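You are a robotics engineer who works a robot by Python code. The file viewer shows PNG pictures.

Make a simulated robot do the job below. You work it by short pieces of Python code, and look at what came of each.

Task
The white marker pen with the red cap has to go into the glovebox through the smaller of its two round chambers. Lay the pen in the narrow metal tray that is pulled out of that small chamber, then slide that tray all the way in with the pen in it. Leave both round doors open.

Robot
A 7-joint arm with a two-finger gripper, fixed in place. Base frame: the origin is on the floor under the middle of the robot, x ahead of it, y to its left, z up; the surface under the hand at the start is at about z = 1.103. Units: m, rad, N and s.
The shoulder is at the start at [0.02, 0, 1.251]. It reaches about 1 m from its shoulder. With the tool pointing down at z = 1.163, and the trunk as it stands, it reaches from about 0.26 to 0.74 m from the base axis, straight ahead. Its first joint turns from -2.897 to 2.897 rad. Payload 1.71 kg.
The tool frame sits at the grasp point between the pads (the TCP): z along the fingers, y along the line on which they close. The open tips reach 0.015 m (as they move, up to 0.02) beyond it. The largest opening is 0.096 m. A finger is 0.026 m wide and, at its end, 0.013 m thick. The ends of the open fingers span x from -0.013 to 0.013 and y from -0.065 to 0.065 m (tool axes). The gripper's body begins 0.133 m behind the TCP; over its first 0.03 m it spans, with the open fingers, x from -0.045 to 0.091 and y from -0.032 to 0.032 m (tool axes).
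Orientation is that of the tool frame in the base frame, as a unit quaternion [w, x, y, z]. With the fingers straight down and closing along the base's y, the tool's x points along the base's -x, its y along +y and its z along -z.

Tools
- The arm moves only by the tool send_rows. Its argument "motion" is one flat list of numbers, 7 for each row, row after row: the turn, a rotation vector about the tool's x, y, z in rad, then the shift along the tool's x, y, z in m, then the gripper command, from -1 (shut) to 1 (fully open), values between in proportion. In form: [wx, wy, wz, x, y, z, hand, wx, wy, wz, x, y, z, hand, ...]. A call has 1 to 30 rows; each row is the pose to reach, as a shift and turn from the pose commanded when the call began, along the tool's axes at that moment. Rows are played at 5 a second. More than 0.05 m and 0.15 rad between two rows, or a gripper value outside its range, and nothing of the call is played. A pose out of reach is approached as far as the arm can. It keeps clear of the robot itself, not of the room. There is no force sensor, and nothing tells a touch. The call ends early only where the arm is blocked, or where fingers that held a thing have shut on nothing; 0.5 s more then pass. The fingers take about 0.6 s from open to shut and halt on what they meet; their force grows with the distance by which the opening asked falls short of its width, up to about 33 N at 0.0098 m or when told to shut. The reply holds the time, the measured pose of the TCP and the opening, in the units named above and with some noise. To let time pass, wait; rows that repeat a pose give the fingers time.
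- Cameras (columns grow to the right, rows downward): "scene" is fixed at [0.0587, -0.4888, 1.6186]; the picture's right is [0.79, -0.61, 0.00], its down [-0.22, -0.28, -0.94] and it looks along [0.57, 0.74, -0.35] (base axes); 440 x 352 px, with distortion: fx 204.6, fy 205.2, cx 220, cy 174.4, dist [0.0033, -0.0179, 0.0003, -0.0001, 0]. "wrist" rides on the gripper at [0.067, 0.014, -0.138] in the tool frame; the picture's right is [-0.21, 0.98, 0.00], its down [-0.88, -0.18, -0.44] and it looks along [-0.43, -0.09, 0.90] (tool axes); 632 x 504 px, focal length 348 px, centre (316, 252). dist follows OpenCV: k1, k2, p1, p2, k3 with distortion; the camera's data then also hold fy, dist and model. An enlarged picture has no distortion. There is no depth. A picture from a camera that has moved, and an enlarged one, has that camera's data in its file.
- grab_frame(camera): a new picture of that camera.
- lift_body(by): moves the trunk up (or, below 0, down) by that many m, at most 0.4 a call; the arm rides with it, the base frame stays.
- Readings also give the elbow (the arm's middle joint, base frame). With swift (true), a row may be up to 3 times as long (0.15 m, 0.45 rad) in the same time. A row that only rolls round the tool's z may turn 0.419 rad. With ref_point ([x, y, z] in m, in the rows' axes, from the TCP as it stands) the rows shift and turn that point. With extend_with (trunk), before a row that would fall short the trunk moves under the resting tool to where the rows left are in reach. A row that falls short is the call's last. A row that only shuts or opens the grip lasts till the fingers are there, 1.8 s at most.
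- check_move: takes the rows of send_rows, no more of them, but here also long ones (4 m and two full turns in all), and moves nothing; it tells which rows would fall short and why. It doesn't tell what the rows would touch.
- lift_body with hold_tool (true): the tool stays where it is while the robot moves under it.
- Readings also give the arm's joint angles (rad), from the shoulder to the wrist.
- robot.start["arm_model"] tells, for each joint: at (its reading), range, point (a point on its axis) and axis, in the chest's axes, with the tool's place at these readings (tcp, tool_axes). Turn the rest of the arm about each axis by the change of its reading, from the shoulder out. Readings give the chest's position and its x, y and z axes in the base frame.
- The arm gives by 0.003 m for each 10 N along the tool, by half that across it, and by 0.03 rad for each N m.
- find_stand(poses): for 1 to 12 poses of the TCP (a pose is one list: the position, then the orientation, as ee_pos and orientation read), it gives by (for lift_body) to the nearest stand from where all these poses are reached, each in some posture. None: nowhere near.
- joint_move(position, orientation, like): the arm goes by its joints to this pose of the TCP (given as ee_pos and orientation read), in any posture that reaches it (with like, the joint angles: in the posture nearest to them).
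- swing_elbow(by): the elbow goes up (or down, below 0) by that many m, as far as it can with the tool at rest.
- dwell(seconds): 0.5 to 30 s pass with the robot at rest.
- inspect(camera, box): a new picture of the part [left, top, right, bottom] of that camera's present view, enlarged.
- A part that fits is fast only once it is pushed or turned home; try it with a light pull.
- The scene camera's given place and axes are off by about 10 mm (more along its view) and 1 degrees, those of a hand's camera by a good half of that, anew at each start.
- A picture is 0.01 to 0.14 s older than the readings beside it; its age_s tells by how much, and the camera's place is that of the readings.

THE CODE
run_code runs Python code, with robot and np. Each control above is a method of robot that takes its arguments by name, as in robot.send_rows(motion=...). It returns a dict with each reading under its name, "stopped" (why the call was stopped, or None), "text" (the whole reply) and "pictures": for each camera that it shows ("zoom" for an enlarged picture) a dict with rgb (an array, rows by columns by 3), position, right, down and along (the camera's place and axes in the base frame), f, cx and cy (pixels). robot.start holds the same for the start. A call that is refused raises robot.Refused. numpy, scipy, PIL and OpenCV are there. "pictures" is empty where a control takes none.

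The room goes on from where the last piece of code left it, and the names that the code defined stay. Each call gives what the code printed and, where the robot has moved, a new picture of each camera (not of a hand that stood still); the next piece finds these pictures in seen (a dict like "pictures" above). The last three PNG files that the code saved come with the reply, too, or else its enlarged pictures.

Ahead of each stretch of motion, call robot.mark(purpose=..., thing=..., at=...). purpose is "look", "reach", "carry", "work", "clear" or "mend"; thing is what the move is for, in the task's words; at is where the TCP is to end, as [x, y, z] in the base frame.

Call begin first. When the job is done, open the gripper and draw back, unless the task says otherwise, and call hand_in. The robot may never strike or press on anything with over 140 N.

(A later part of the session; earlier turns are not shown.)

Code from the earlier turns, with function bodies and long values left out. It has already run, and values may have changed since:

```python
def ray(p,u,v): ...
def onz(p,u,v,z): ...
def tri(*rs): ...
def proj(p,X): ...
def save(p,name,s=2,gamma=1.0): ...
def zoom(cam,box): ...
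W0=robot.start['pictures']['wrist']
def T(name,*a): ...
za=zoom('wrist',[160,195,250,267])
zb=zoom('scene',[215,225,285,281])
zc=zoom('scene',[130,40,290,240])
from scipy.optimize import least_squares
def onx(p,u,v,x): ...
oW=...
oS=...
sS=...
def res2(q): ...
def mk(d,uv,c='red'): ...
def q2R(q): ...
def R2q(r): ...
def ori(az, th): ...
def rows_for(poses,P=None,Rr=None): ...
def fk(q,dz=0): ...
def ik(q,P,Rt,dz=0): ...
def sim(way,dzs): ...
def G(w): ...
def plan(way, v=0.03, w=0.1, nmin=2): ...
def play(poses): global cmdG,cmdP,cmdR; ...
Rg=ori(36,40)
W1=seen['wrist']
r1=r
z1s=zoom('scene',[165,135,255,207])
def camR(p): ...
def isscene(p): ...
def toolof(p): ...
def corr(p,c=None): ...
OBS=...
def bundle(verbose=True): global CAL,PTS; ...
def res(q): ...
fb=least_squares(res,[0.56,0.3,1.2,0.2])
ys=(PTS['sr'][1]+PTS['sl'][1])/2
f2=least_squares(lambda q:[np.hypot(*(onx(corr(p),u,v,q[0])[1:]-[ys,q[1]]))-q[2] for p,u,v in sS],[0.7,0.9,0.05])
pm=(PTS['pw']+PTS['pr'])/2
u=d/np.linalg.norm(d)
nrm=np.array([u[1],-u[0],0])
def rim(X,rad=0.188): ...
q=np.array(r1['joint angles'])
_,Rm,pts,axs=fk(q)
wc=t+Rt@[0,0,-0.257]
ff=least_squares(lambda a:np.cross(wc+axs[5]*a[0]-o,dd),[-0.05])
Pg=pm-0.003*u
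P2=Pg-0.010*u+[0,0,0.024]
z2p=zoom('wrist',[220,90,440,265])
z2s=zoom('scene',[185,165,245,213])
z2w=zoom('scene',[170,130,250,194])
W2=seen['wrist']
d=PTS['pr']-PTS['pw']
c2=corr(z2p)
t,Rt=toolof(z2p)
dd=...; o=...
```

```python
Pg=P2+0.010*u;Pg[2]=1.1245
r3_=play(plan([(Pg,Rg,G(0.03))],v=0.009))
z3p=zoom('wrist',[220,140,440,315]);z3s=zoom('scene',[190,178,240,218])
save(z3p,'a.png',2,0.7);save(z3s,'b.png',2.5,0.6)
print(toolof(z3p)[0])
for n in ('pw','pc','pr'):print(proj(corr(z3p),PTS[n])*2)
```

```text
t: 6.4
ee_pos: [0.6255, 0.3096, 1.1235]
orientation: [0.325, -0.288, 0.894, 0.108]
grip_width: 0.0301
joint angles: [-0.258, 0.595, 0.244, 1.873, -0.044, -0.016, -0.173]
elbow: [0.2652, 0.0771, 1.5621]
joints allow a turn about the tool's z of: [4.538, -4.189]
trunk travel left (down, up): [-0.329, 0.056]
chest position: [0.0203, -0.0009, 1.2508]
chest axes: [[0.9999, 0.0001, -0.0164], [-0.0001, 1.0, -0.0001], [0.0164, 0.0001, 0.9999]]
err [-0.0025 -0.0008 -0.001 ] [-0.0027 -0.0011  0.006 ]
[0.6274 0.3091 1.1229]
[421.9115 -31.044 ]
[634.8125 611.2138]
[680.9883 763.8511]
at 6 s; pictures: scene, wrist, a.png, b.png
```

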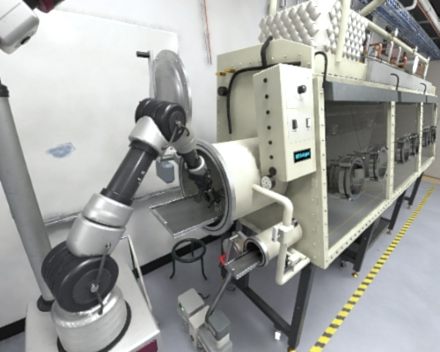

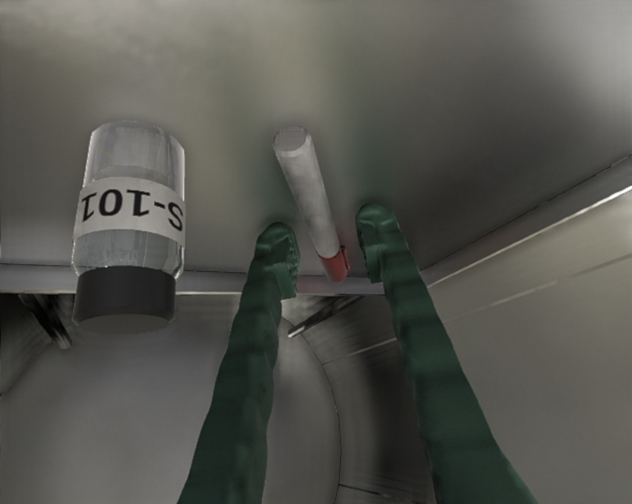

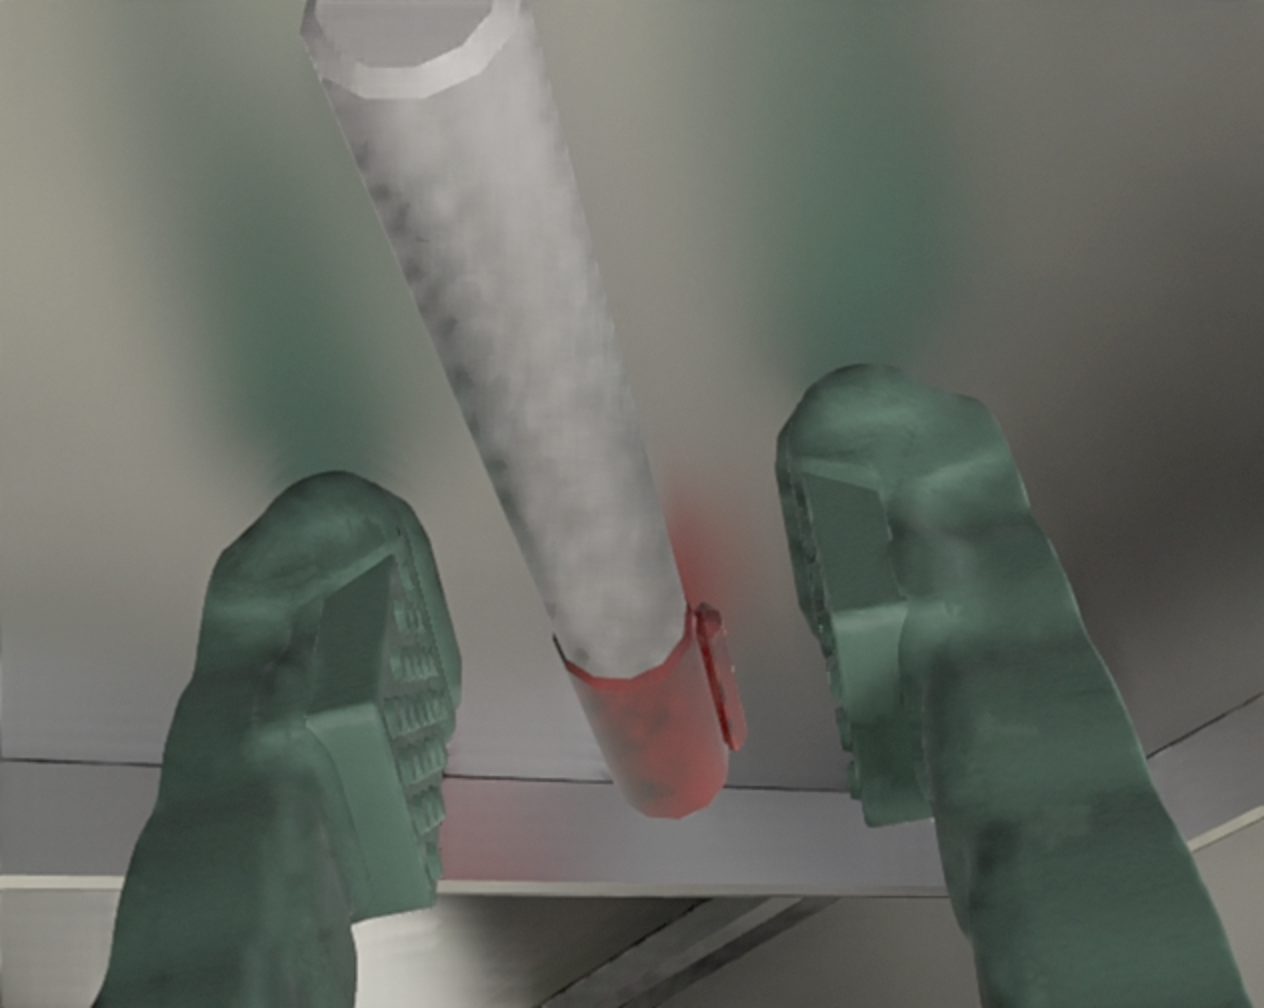

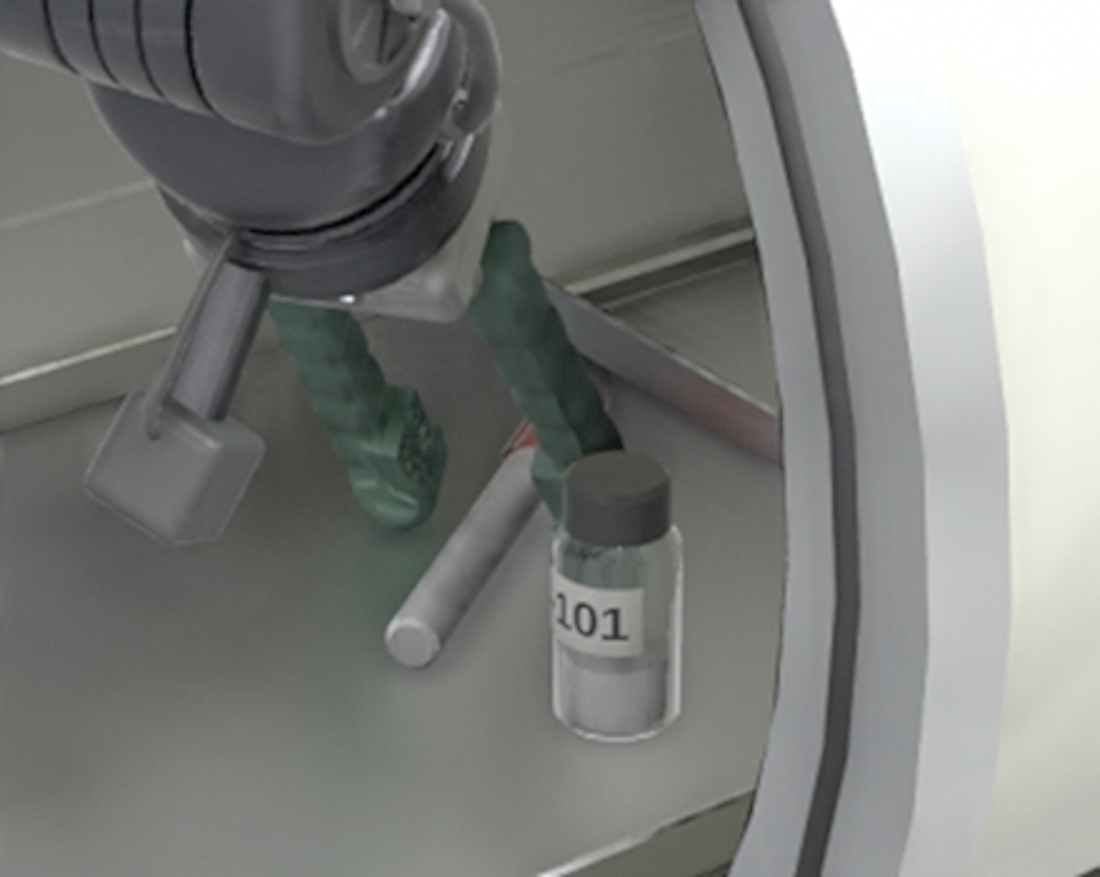

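```python
c3=corr(z3p);c3s=corr(z3s)
a=T('bulge',(c3,862,438,2),(c3s,403,503,2.5))
b=T('pw',(c3,403,6,2),(c3s,410,643,2.5))
c=T('pc',(c3,622,620,2),(c3s,529,473,2.5))
print('r',75/2/c3['f']*((a-c3['position'])@c3['along']), 27/2.5/c3s['f']*((a-c3s['position'])@c3s['along']))
t,Rt=toolof(z3p);print(Rt.T@(a-t),Rt.T@(b-t),Rt.T@(c-t))
for n,uv in (('pw',(403,6)),('pc',(622,620))):
    o,dd=ray(c3,uv[0]/2,uv[1]/2);s=((PTS[n]-o)@u)/(dd@u);print(n,o+dd*s)
o,dd=ray(c3,862/2,438/2)
for al in(-0.008,-0.004,0,0.004):
    s=((pm+al*u-o)@u)/(dd@u);X=o+dd*s;print(al,X,Rt.T@(X-t),proj(c3s,X)*2.5)
```

```text
bulge [0.6124 0.3258 1.1118] [0.0002 0.0002]
pw [0.5768 0.2711 1.1111] [0.0009 0.0009]
pc [0.6465 0.3214 1.1116] [0.0004 0.0004]
r 0.006094310923223317 0.00644604348529338
[0.0091 0.0223 0.007 ] [ 0.056  -0.0013 -0.0317] [-0.0101 -0.0012  0.0233]
pw [0.5772 0.271  1.112 ]
pc [0.6507 0.3241 1.1098]
-0.008 [0.6113 0.3249 1.1124] [0.0098 0.0222 0.0057] [401.4714 504.174 ]
-0.004 [0.6144 0.3275 1.1103] [0.0081 0.0225 0.0099] [405.8471 504.5894]
0 [0.6174 0.3301 1.1081] [0.0064 0.0228 0.0141] [410.187  505.0013]
0.004 [0.6205 0.3327 1.106 ] [0.0047 0.0231 0.0184] [414.4915 505.41  ]
at 6 s; pictures: none, as the robot has not moved
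```

```python
Pg2=Pg+[0,0,-0.0015]+0.001*u
r4_=play([(Pg2,Rg,G(0.02)),(Pg2,Rg,-1.0)])
z4p=zoom('wrist',[220,115,440,290]);z4s=zoom('scene',[190,178,240,218])
save(z4p,'a.png',2,0.7);save(z4s,'b.png',2.5,0.6)
```

```text
t: 7.1
ee_pos: [0.6254, 0.3109, 1.1235]
orientation: [0.329, -0.29, 0.893, 0.106]
grip_width: 0.0124
joint angles: [-0.271, 0.597, 0.232, 1.873, -0.042, -0.023, -0.171]
elbow: [0.2648, 0.0752, 1.5631]
joints allow a turn about the tool's z of: [4.712, -4.189]
trunk travel left (down, up): [-0.329, 0.056]
chest position: [0.0199, -0.0011, 1.2508]
chest axes: [[0.9999, 0.0001, -0.0161], [-0.0001, 1.0, 0.0002], [0.0161, -0.0002, 0.9999]]
err [-0.0034 -0.      0.0005] [ 0.0017 -0.0074 -0.0003]
at 7 s; pictures: scene, wrist, a.png, b.png
```

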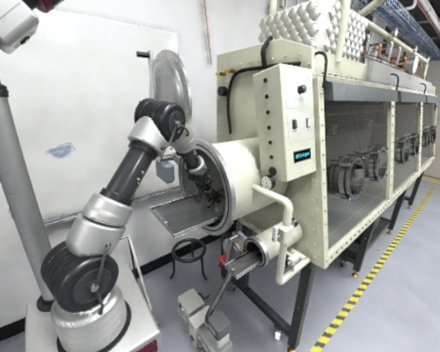

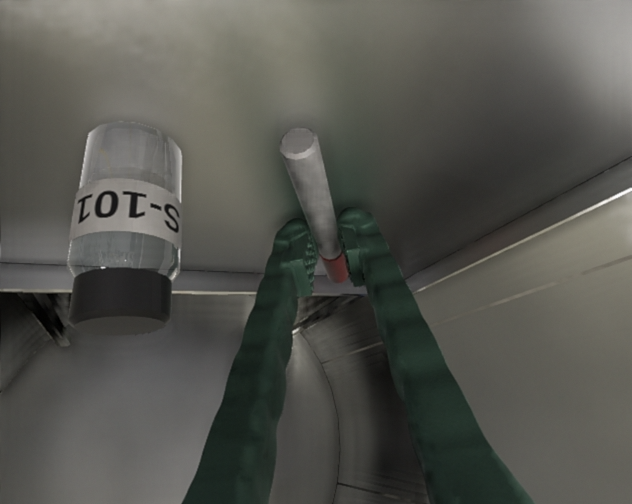

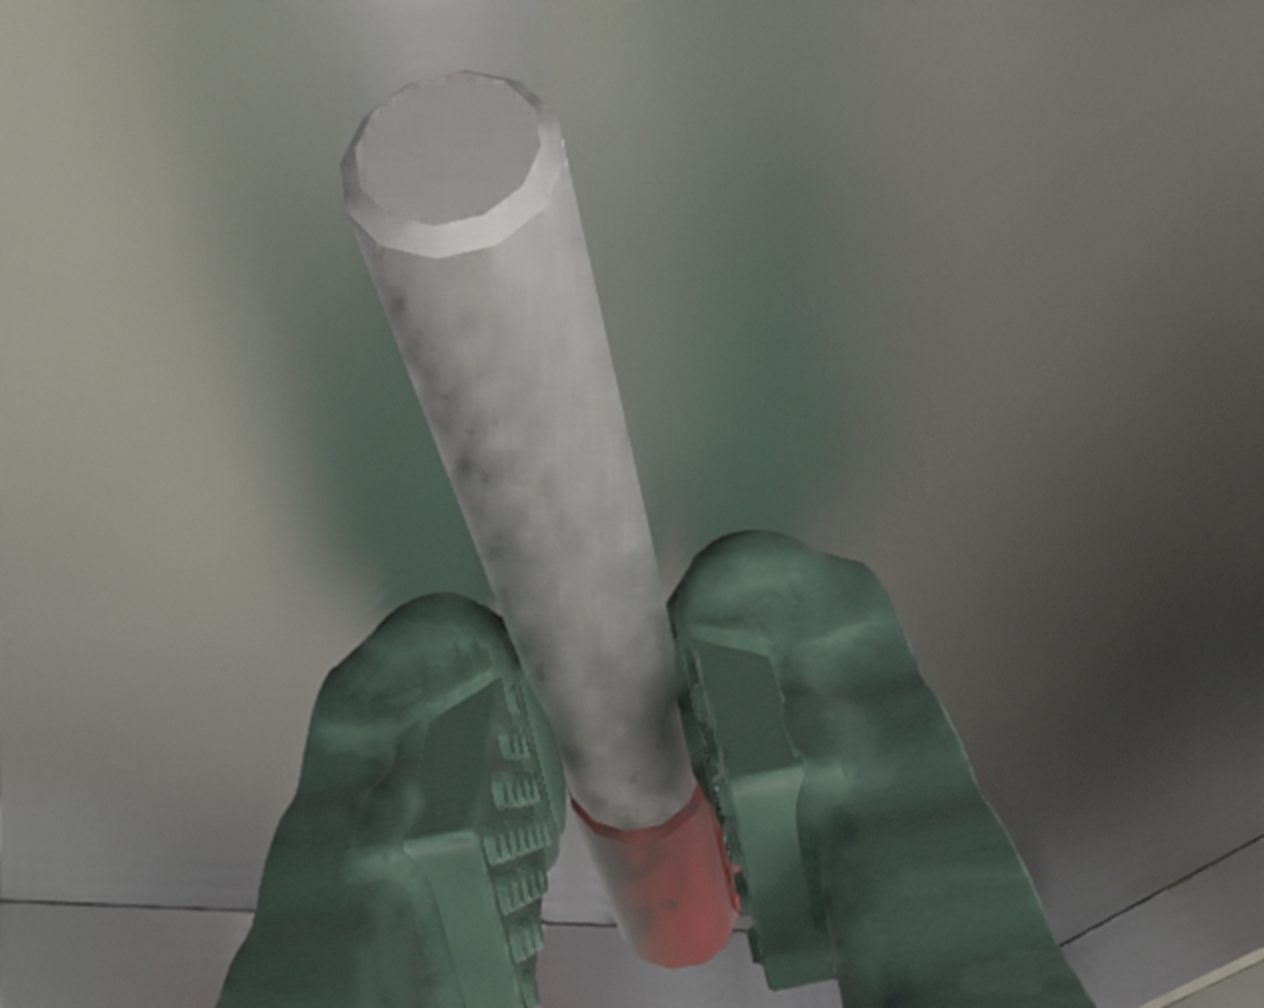

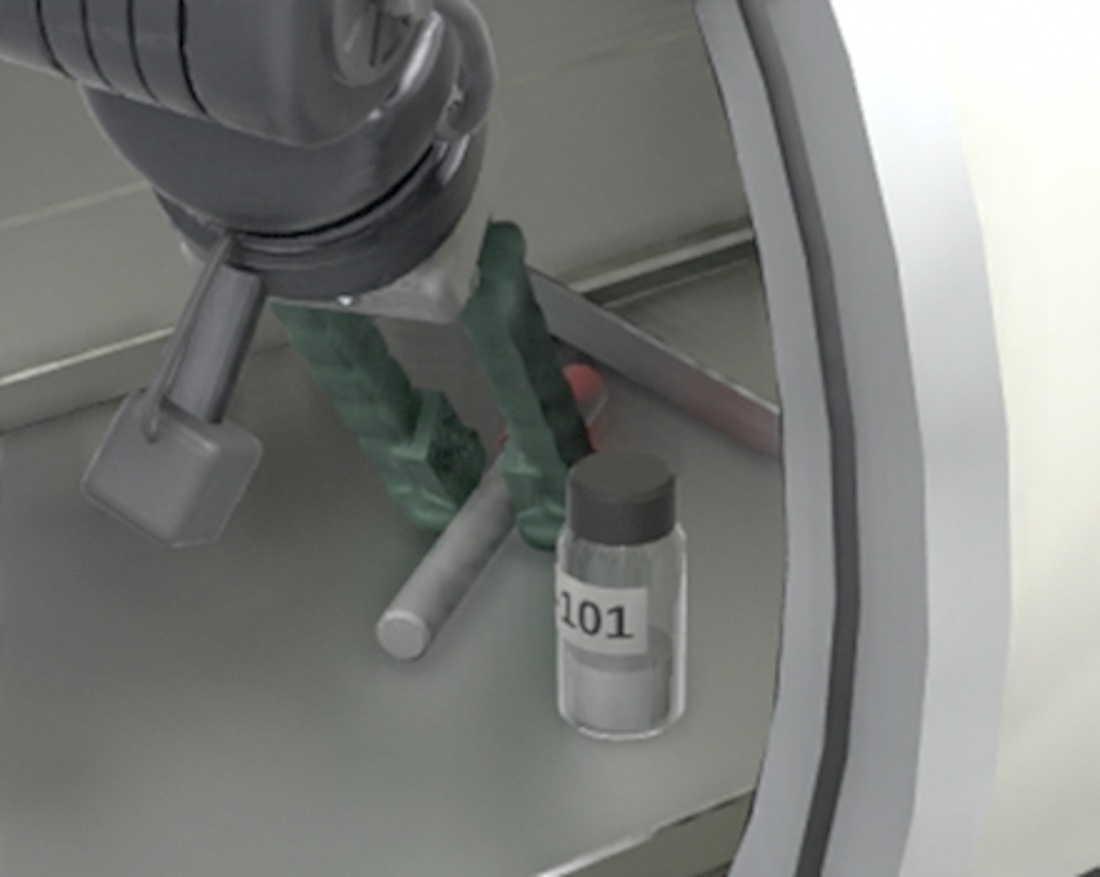

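```python
def spheres(P,Rr,pen=True):
    S=[((0,sy*0.013,z),0.015) for z in np.linspace(-0.13,0.005,10) for sy in(-1,1)]
    S+=[((0,0,z),0.05) for z in(-0.16,-0.2)]+[((0,0,-0.257),0.055),((0.075,0.016,-0.15),0.024)]
    if pen:
        dv=np.array([-np.cos(np.radians(40)),0,np.sin(np.radians(40))])
        S+=[(np.array([0.005,0,0.012])+dv*s,0.007) for s in np.linspace(-0.067,0.067,12)]
    return [(P+Rr.apply(np.array(c,float)),r) for c,r in S]
def box(X,lo,hi): return np.linalg.norm(np.maximum(0,np.maximum(np.array(lo)-X,X-np.array(hi))))
def tube(X,x0,x1,cy,cz,r0,r1):
    rr=np.hypot(X[1]-cy,X[2]-cz);return np.hypot(max(0,r0-rr,rr-r1),max(0,x0-X[0],X[0]-x1))
OBST={'bigrim':lambda X:tube(X,0.549,1,0.299,1.211,0.188,0.231),'bigtray':lambda X:box(X,[0.33,0.165,1.09],[0.71,0.435,1.119]),
'bottle':lambda X:box(X,[0.589,0.216,1.1],[0.617,0.243,1.163]),'smallrim':lambda X:tube(X,0.668,1,0.039,0.945,0.053,0.072),'smalltray':lambda X:box(X,[0.517,0,0.91],[0.53,0.08,0.95])}
def clr(ps,pen=True):
    print(list(OBST))
    for P,Rr,g in ps:
        S=spheres(np.array(P),Rr,pen);print(np.round(P,3),[round(float(min(f(c)-r for c,r in S)),3) for f in OBST.values()])
wayA=[([0.618,0.305,1.148],Rg,-1),([0.535,0.262,1.19],Rg,-1)]
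wayB=[([0.465,0.16,1.19],ori(30,40),-1),([0.465,0.05,1.155],ori(18,40),-1),([0.525,0.036,1.06],ori(4,40),-1),([0.575,0.039,1.0],ori(0,40),-1)]
ps=plan(wayA+wayB);clr(ps);print(robot.check_move(motion=rows_for(ps))['text'])
robot.mark(purpose='carry',thing='white marker pen with the red cap',at=[0.605,0.039,0.936])
r5_=play(plan(wayA,v=0.02))
z5p=zoom('wrist',[220,115,440,290]);save(z5p,'a.png',2,0.7)
```

```text
['bigrim', 'bigtray', 'bottle', 'smallrim', 'smalltray']
[0.625 0.309 1.135] [0.015, -0.003, 0.022, 0.233, 0.255]
[0.618 0.305 1.148] [0.015, 0.009, 0.025, 0.24, 0.26]
[0.608 0.3   1.158] [0.021, 0.02, 0.025, 0.246, 0.262]
[0.592 0.293 1.17 ] [0.029, 0.031, 0.023, 0.251, 0.265]
[0.571 0.284 1.18 ] [0.039, 0.042, 0.021, 0.258, 0.267]
[0.55  0.272 1.188] [0.05, 0.05, 0.026, 0.263, 0.267]
[0.53  0.258 1.19 ] [0.062, 0.052, 0.039, 0.264, 0.264]
[0.51  0.239 1.19 ] [0.078, 0.052, 0.037, 0.263, 0.259]
[0.49  0.216 1.19 ] [0.09, 0.052, 0.037, 0.264, 0.254]
[0.473 0.19  1.19 ] [0.079, 0.052, 0.051, 0.257, 0.244]
[0.465 0.163 1.19 ] [0.07, 0.052, 0.06, 0.246, 0.236]
[0.465 0.133 1.187] [0.047, 0.049, 0.073, 0.229, 0.226]
[0.465 0.097 1.179] [0.015, 0.055, 0.101, 0.21, 0.213]
[0.465 0.067 1.168] [0.011, 0.074, 0.13, 0.193, 0.199]
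[0.465 0.05  1.155] [0.011, 0.089, 0.148, 0.18, 0.186]
[0.471 0.045 1.138] [0.016, 0.093, 0.154, 0.162, 0.169]
[0.485 0.04  1.115] [0.03, 0.096, 0.158, 0.135, 0.145]
[0.503 0.037 1.09 ] [0.047, 0.099, 0.164, 0.106, 0.12]
[0.519 0.036 1.068] [0.05, 0.102, 0.168, 0.08, 0.098]
[0.533 0.036 1.049] [0.051, 0.095, 0.168, 0.06, 0.08]
[0.545 0.036 1.034] [0.051, 0.088, 0.169, 0.045, 0.064]
[0.557 0.037 1.02 ] [0.051, 0.083, 0.168, 0.033, 0.051]
[0.567 0.038 1.009] [0.045, 0.079, 0.167, 0.023, 0.04]
[0.575 0.039 1.   ] [0.038, 0.076, 0.162, 0.017, 0.031]
every row is in reach
t: 9.3
ee_pos: [0.5316, 0.262, 1.1895]
orientation: [0.328, -0.289, 0.893, 0.105]
grip_width: 0.0124
joint angles: [-0.087, 0.293, 0.407, 2.176, -0.021, -0.014, -0.171]
elbow: [0.166, 0.0286, 1.6248]
joints allow a turn about the tool's z of: [4.712, -4.189]
trunk travel left (down, up): [-0.329, 0.056]
chest position: [0.0204, -0.001, 1.2508]
chest axes: [[0.9999, 0.0001, -0.0166], [-0.0001, 1.0, 0.0], [0.0166, 0.0, 0.9999]]
err [-0.0034  0.     -0.0005] [ 0.0036 -0.0052  0.001 ]
at 9 s; pictures: scene, wrist, a.png
```

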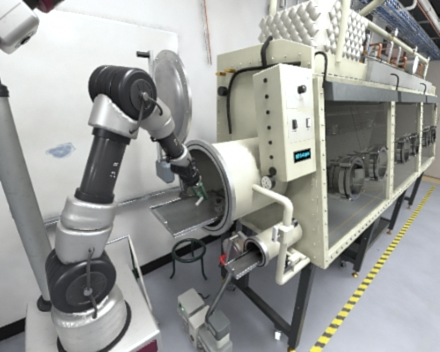

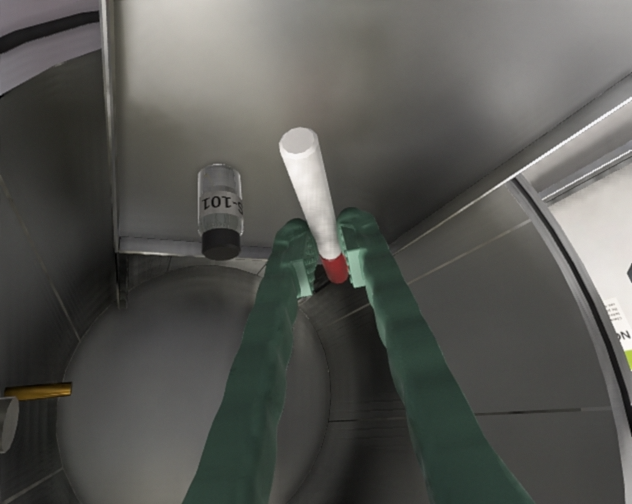

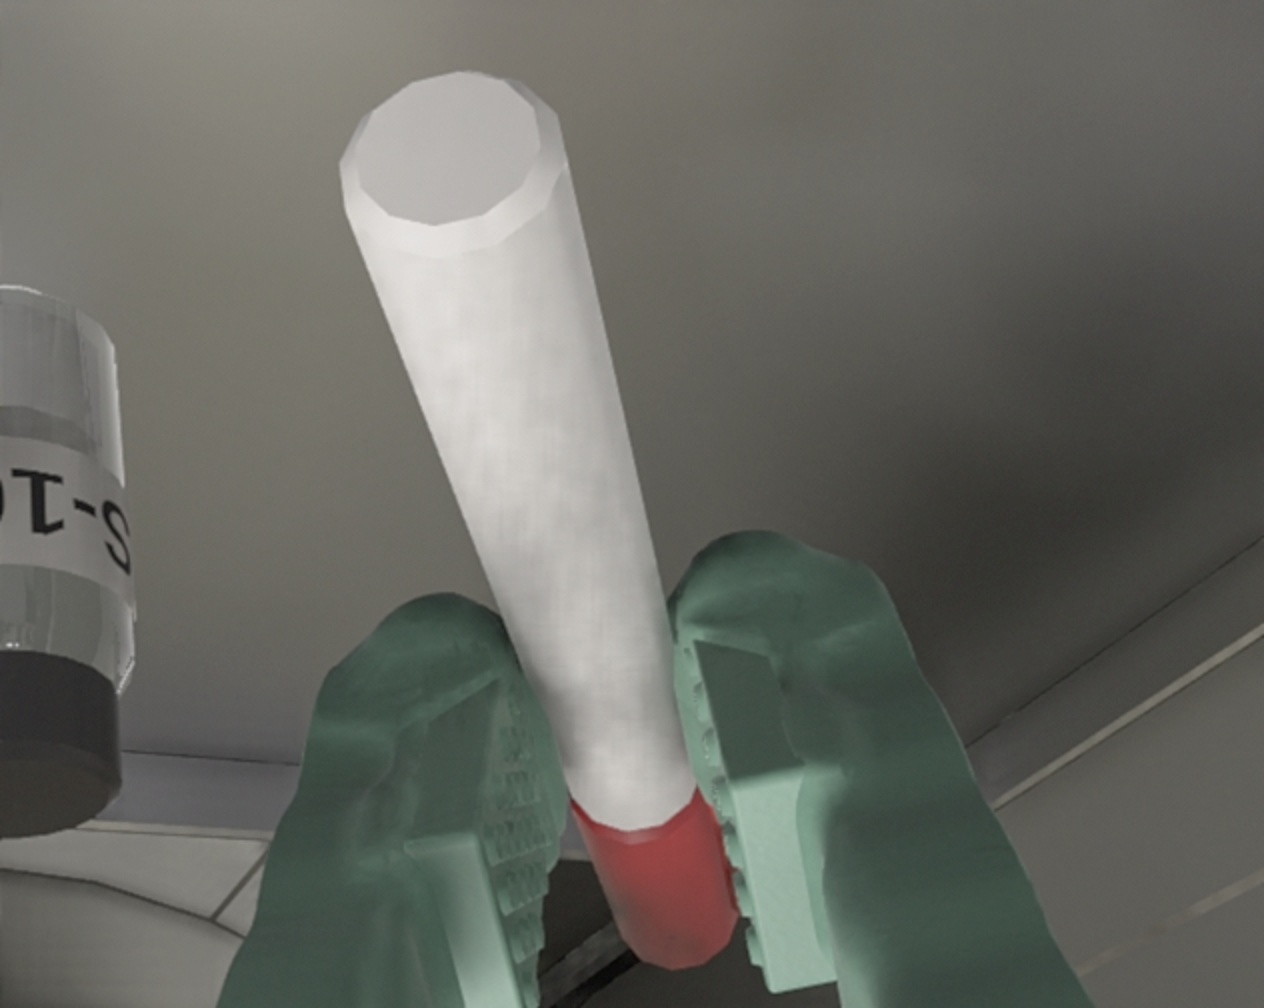

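```python
wayB=[([0.455,0.16,1.195],ori(30,40),-1),([0.452,0.05,1.155],ori(18,38),-1),([0.515,0.036,1.06],ori(4,40),-1),([0.565,0.039,0.998],ori(0,40),-1)]
ps=plan(wayB,v=0.028);clr(ps);ck=robot.check_move(motion=rows_for(ps))['text'];print(ck)
if ck.startswith('every row'):
    r6_=play(ps)
    W6=robot.grab_frame(camera='wrist')['pictures']['wrist'];save(W6,'a.png',2,0.7)
    z6s=zoom('scene',[205,220,285,284]);save(z6s,'b.png',2.5,0.8)
```

```text
['bigrim', 'bigtray', 'bottle', 'smallrim', 'smalltray']
[0.524 0.254 1.191] [0.066, 0.053, 0.042, 0.265, 0.263]
[0.511 0.243 1.192] [0.077, 0.054, 0.041, 0.266, 0.262]
[0.496 0.229 1.194] [0.09, 0.055, 0.04, 0.269, 0.261]
[0.481 0.213 1.194] [0.093, 0.056, 0.046, 0.271, 0.257]
[0.467 0.195 1.195] [0.088, 0.056, 0.058, 0.266, 0.251]
[0.458 0.175 1.195] [0.083, 0.057, 0.066, 0.26, 0.246]
[0.455 0.153 1.195] [0.072, 0.056, 0.073, 0.25, 0.24]
[0.454 0.123 1.19 ] [0.044, 0.052, 0.089, 0.233, 0.23]
[0.453 0.091 1.18 ] [0.025, 0.059, 0.114, 0.215, 0.213]
[0.452 0.064 1.168] [0.024, 0.077, 0.139, 0.2, 0.197]
[0.452 0.05  1.154] [0.024, 0.089, 0.154, 0.187, 0.182]
[0.459 0.044 1.136] [0.024, 0.093, 0.159, 0.169, 0.165]
[0.475 0.04  1.113] [0.032, 0.097, 0.162, 0.142, 0.142]
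[0.493 0.037 1.089] [0.048, 0.1, 0.166, 0.113, 0.119]
[0.51  0.036 1.067] [0.055, 0.102, 0.172, 0.088, 0.097]
[0.524 0.036 1.048] [0.056, 0.094, 0.172, 0.069, 0.079]
[0.536 0.036 1.032] [0.057, 0.087, 0.172, 0.054, 0.063]
[0.548 0.037 1.018] [0.056, 0.082, 0.172, 0.042, 0.049]
[0.557 0.038 1.007] [0.054, 0.079, 0.171, 0.033, 0.037]
[0.565 0.039 0.998] [0.047, 0.076, 0.168, 0.027, 0.029]
every row is in reach
t: 13.8
ee_pos: [0.5624, 0.0391, 0.9973]
orientation: [0.341, -0.001, 0.94, 0.0]
grip_width: 0.0124
joint angles: [0.195, 0.735, 0.36, 2.344, 0.372, -0.67, -0.398]
elbow: [0.3149, -0.0441, 1.5244]
joints allow a turn about the tool's z of: [5.061, -5.061]
trunk travel left (down, up): [-0.329, 0.056]
chest position: [0.0203, -0.0011, 1.2506]
chest axes: [[0.9999, 0.0, -0.0164], [0.0, 1.0, 0.0002], [0.0164, -0.0002, 0.9999]]
err [-0.0026  0.0001 -0.0007] [-0.0007  0.0021 -0.0019]
at 14 s; pictures: scene, wrist, a.png, b.png
```

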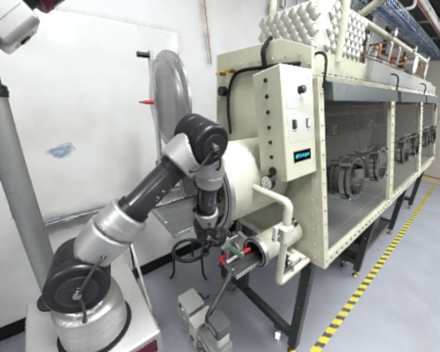

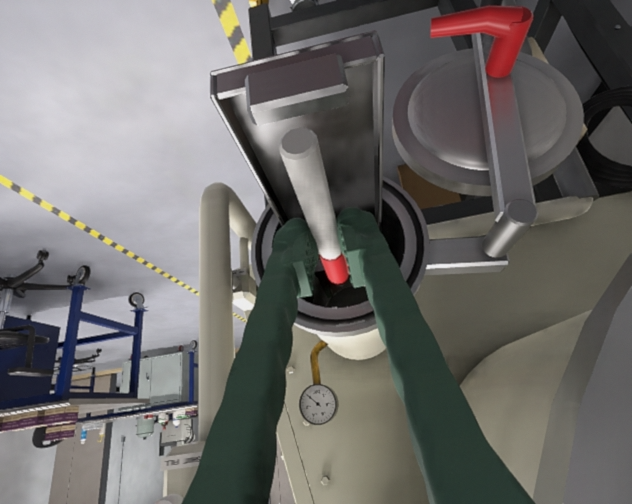

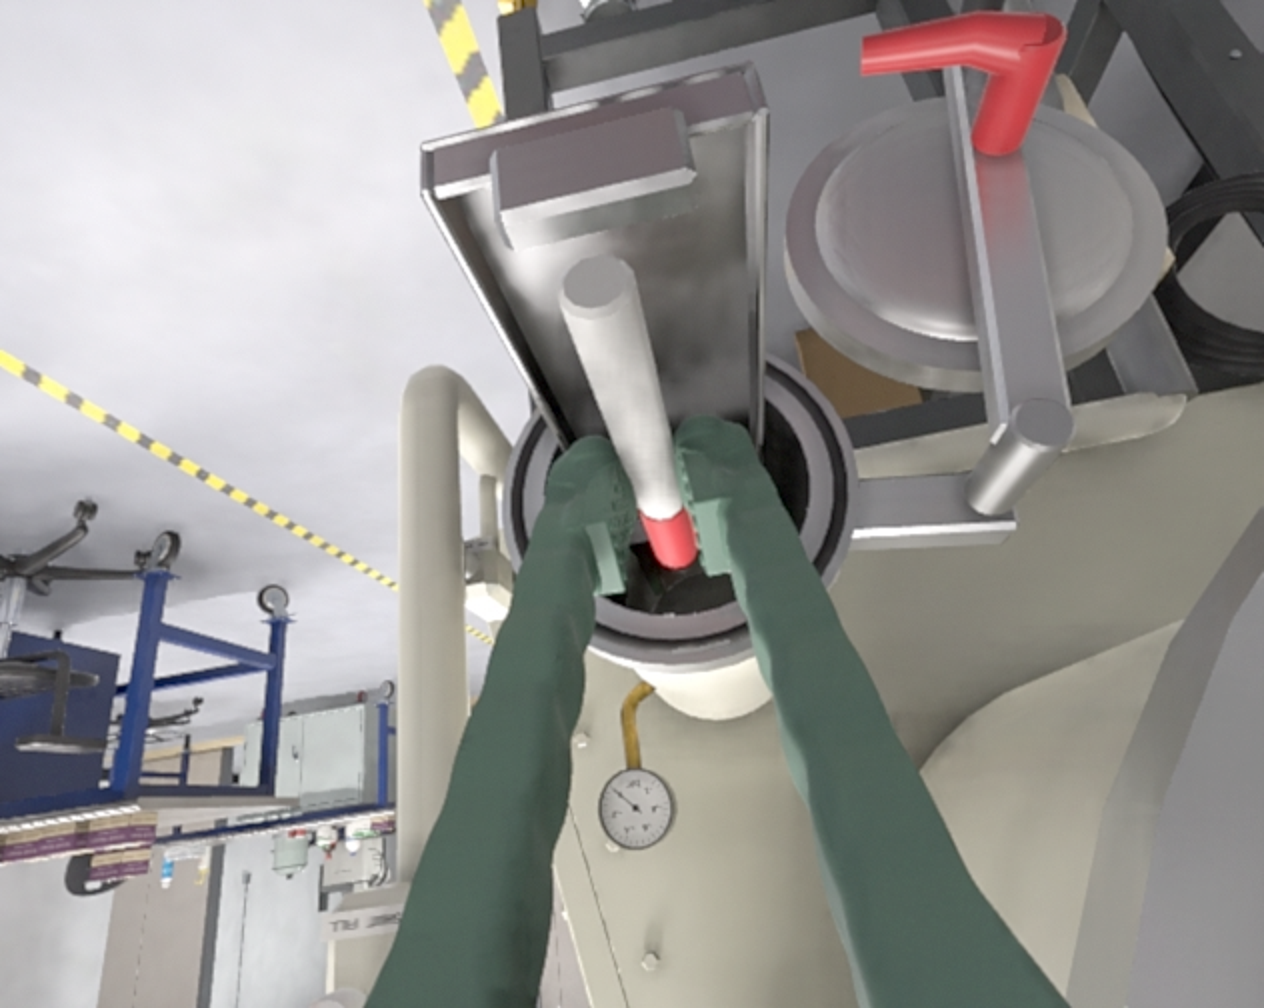

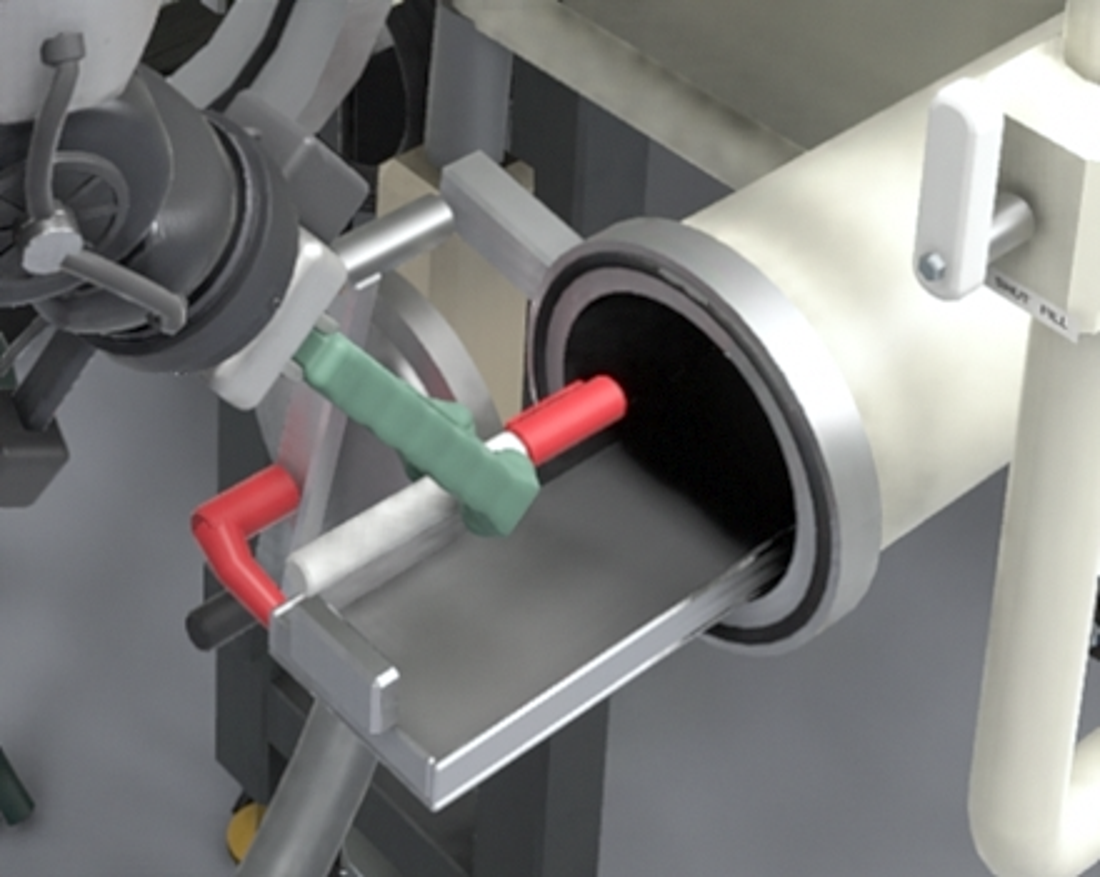

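```python
z6p=zoom('wrist',[200,20,400,180]);save(z6p,'a.png',2,0.8)
z6m=zoom('wrist',[240,175,445,339]);save(z6m,'b.png',2,0.5)
for n in('sr','sl','slb','shr','shl'):print(n,proj(corr(z6p),PTS[n])*2)
```

```text
sr [ 69.7624 465.8435]
sl [1128.5068  210.6948]
slb [1088.09     44.8095]
shr [326.0517 589.2604]
shl [895.685  463.6944]
at 14 s; pictures: a.png, b.png
```

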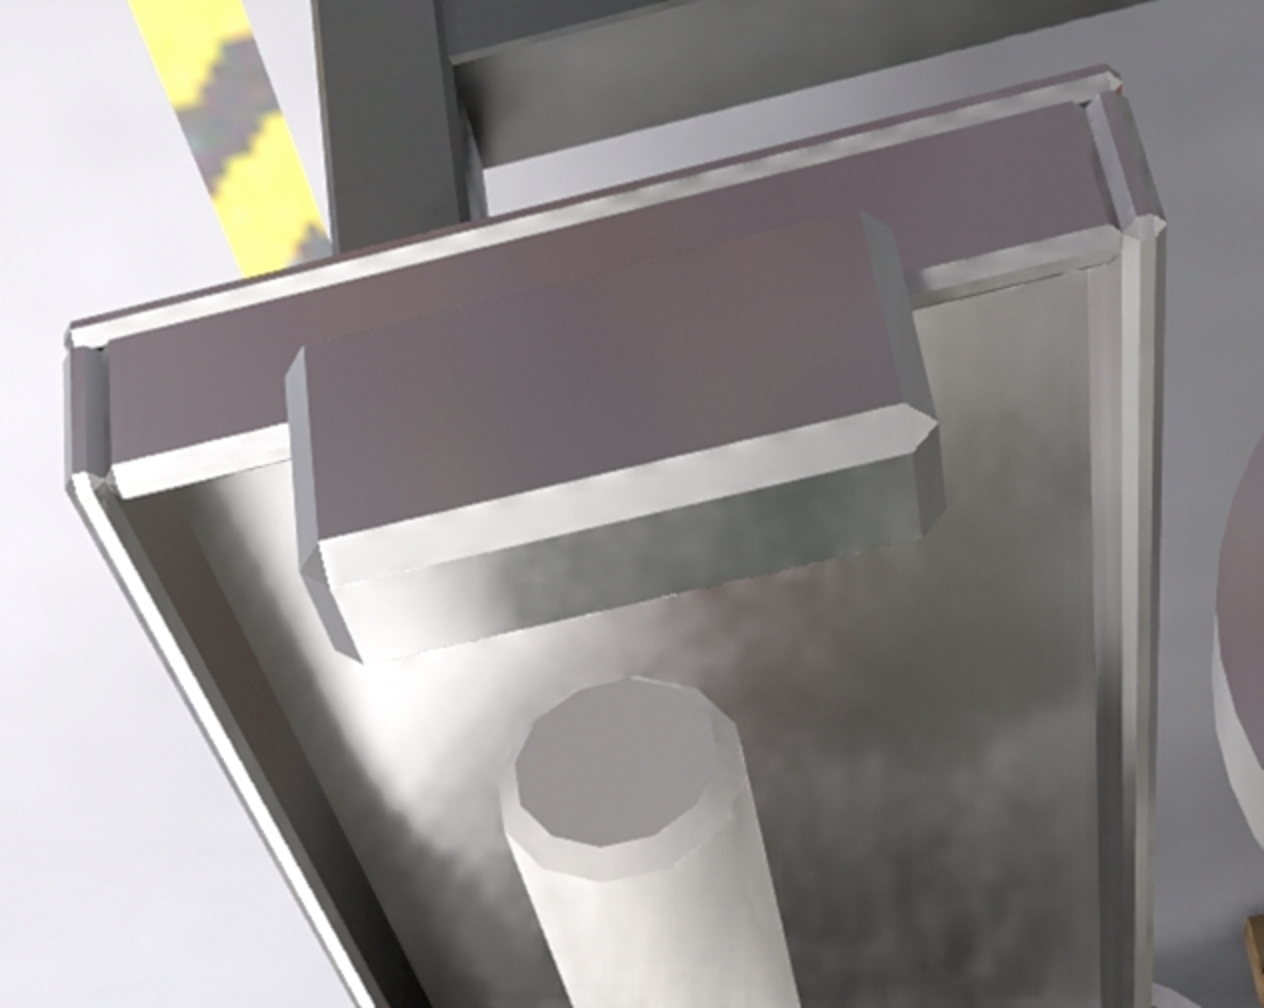

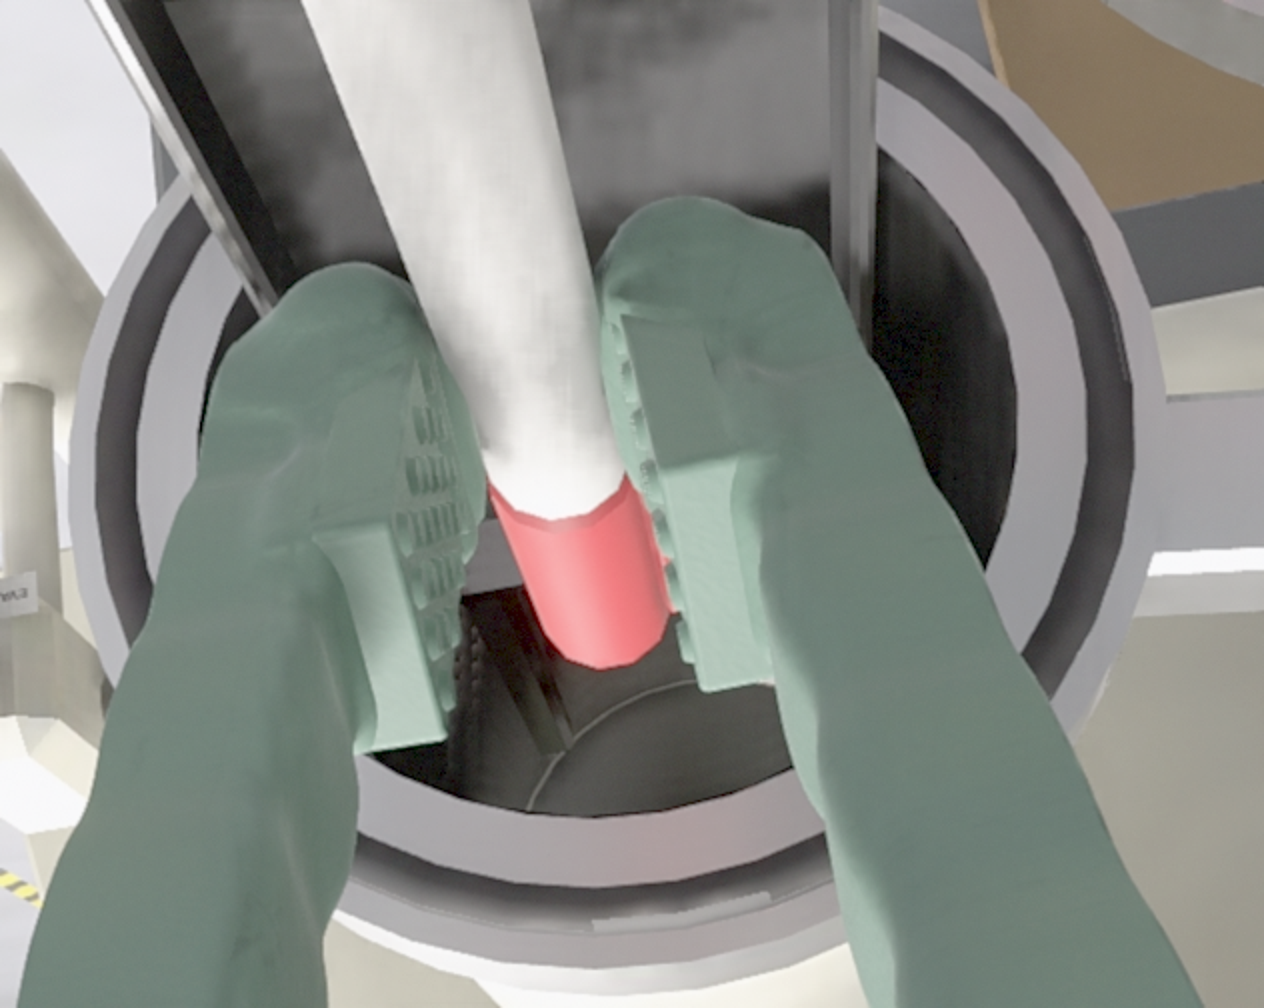

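```python
OBS['sr'].append((z6p,82,485,2));OBS['sl'].append((z6p,1148,228,2));OBS['slb'].append((z6p,1113,68,2))
OBS['shr'].append((z6p,345,622,2));OBS['shl'].append((z6p,917,495,2))
OBS['hfl']=[(z6p,903,404,2),(za,381,195,1.5)]
f=bundle()
sW=[(z6m,u_/2,v_/2) for u_,v_ in [(880,148),(945,215),(1000,320),(1017,420),(1008,510),(988,565),(790,768),(700,802),(590,817),(480,803),(380,760),(200,440),(215,345),(240,295)]]
f2=least_squares(lambda q:[np.hypot(*(onx(corr(p),u_,v_,q[0])[1:]-q[1:3]))-q[3] for p,u_,v_ in sS+sW],[0.7,0.04,0.9,0.05]);print('mouth',f2.x,np.abs(f2.fun).max())
c6=corr(z6m);c6p=corr(z6p)
def ony(p,u,v,y):
    o,d=ray(p,u,v); return o+d*(y-o[1])/d[1]
zt=PTS['sr'][2];zb_=PTS['slb'][2]
print('back top',onz(c6,490/2,591/2,zt),'back bottom',onz(c6,490/2,520/2,zb_+0.003))
print('floor edge',ony(c6p,400/2,950/2,PTS['sr'][1]+0.002),ony(c6,230/2,150/2,PTS['sr'][1]+0.002))
for uv in [(528,805),(570,743),(620,703),(690,681)]:
    g_=least_squares(lambda x:np.hypot(*(onx(c6,uv[0]/2,uv[1]/2,x[0])[1:]-f2.x[1:3]))-f2.x[3],[0.95]);print('end',g_.x)
t,Rt=toolof(z6p);print(t)
T('pen white',(c6p,618,762,2),(corr(z6s),293,577,2.5));T('pen red',(c6,608,620,2),(corr(z6s),614,393,2.5))
T('red handle elbow',(corr(W6),1035,35,2),(corr(z6s),215,522,2.5))
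T('door pivot',(corr(W6),1042,423,2),(corr(zb),222,230,2.5))
```

```text
cost 37.21515699270363 67 max 2.238468443420461 7
[ 0.003  -0.0033 -0.0077  0.0066 -0.0005  0.0063  0.0097  0.0224 -0.0124
  0.0075 -0.012  -0.0016] [0.0011 0.0003 0.0014 0.0017 0.0027 0.0019 0.0033 0.0035 0.0039 0.0041
 0.0034 0.0034]
pw [0.5765 0.2719 1.1108] [0.0009 0.0005 0.0015]
pc [0.6499 0.325  1.1101] [0.0011 0.0008 0.0015]
pr [0.6844 0.3496 1.1109] [0.0011 0.0009 0.0014]
bt [0.6024 0.2295 1.1627] [0.001  0.0005 0.0014]
frt [0.705  0.1694 1.1186] [0.0016 0.0007 0.0014]
frb [0.7037 0.1694 1.1057] [0.0017 0.0007 0.0017]
pin [0.7306 0.1473 1.2207] [0.0021 0.0008 0.0015]
rr [0.9441 0.1702 1.0977] [0.0048 0.0013 0.0026]
rl [0.9455 0.4276 1.0965] [0.0033 0.0019 0.002 ]
nr [0.3399 0.1676 1.1187] [0.001  0.0009 0.0014]
nl [0.3404 0.4312 1.1185] [0.001  0.001  0.0015]
sr [0.5241 0.0012 0.9309] [0.0015 0.0007 0.002 ]
sl [0.5244 0.078  0.9307] [0.0014 0.0006 0.002 ]
slb [0.5242 0.0789 0.9144] [0.0014 0.0006 0.0021]
shr [0.5215 0.0204 0.9523] [0.0015 0.0006 0.002 ]
shl [0.5224 0.0586 0.952 ] [0.0014 0.0005 0.0019]
hfl [0.5163 0.0585 0.9508] [0.0014 0.0005 0.002 ]
[ 0.0086  0.0407 -0.0259  0.0085  0.0197 -0.0235]
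mouth [0.6686 0.0397 0.9468 0.0533] 0.0012768838880404393
back top [0.7656 0.0122 0.9309] back bottom [0.7661 0.014  0.9174]
floor edge [0.5962 0.0032 0.9198] [0.6299 0.0032 0.921 ]
end [0.9526]
end [0.9537]
end [0.9526]
end [0.9542]
[0.5634 0.0389 0.9978]
pen white [0.4998 0.0394 0.9884] [0.0005 0.0005]
pen red [0.6341 0.0384 0.9871] [0.0001 0.0001]
red handle elbow [0.5801 0.1796 0.861 ] [0.0023 0.0023]
door pivot [0.61   0.1507 0.9774] [0.0007 0.0007]
at 14 s; pictures: none, as the robot has not moved
```

```python
Rp=ori(0,40)
Pp=np.array([0.617,0.040,0.9385])
ps=plan([([0.600,0.040,0.981],Rp,-1),(Pp,Rp,-1)],v=0.014);clr(ps)
robot.mark(purpose='carry',thing='white marker pen with the red cap',at=[float(x) for x in Pp])
r7_=play(ps)
z7p=zoom('wrist',[190,100,480,331]);z7s=zoom('scene',[215,225,285,281])
save(z7p,'a.png',2,0.7);save(z7s,'b.png',2.5,0.7)
```

```text
['bigrim', 'bigtray', 'bottle', 'smallrim', 'smalltray']
[0.573 0.039 0.996] [0.041, 0.076, 0.163, 0.021, 0.027]
[0.583 0.04  0.993] [0.033, 0.075, 0.157, 0.016, 0.023]
[0.594 0.04  0.987] [0.025, 0.075, 0.152, 0.017, 0.017]
[0.602 0.04  0.979] [0.021, 0.075, 0.148, 0.025, 0.012]
[0.608 0.04  0.969] [0.02, 0.075, 0.145, 0.035, 0.01]
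[0.613 0.04  0.957] [0.021, 0.075, 0.144, 0.045, 0.013]
[0.616 0.04  0.946] [0.024, 0.072, 0.144, 0.035, 0.016]
[0.617 0.04  0.938] [0.027, 0.071, 0.145, 0.027, 0.017]
t: 15.8
ee_pos: [0.6157, 0.0399, 0.9383]
orientation: [0.342, -0.002, 0.94, 0.001]
grip_width: 0.0124
joint angles: [0.164, 0.923, 0.316, 2.138, 0.342, -0.654, -0.421]
elbow: [0.36, -0.0416, 1.4648]
joints allow a turn about the tool's z of: [5.061, -5.061]
trunk travel left (down, up): [-0.329, 0.056]
chest position: [0.0205, -0.0009, 1.2506]
chest axes: [[0.9999, 0.0, -0.0167], [0.0, 1.0, 0.0], [0.0167, 0.0, 0.9999]]
err [-0.0013 -0.0001 -0.0002] [-0.0032  0.0002 -0.0031]
at 16 s; pictures: scene, wrist, a.png, b.png
```

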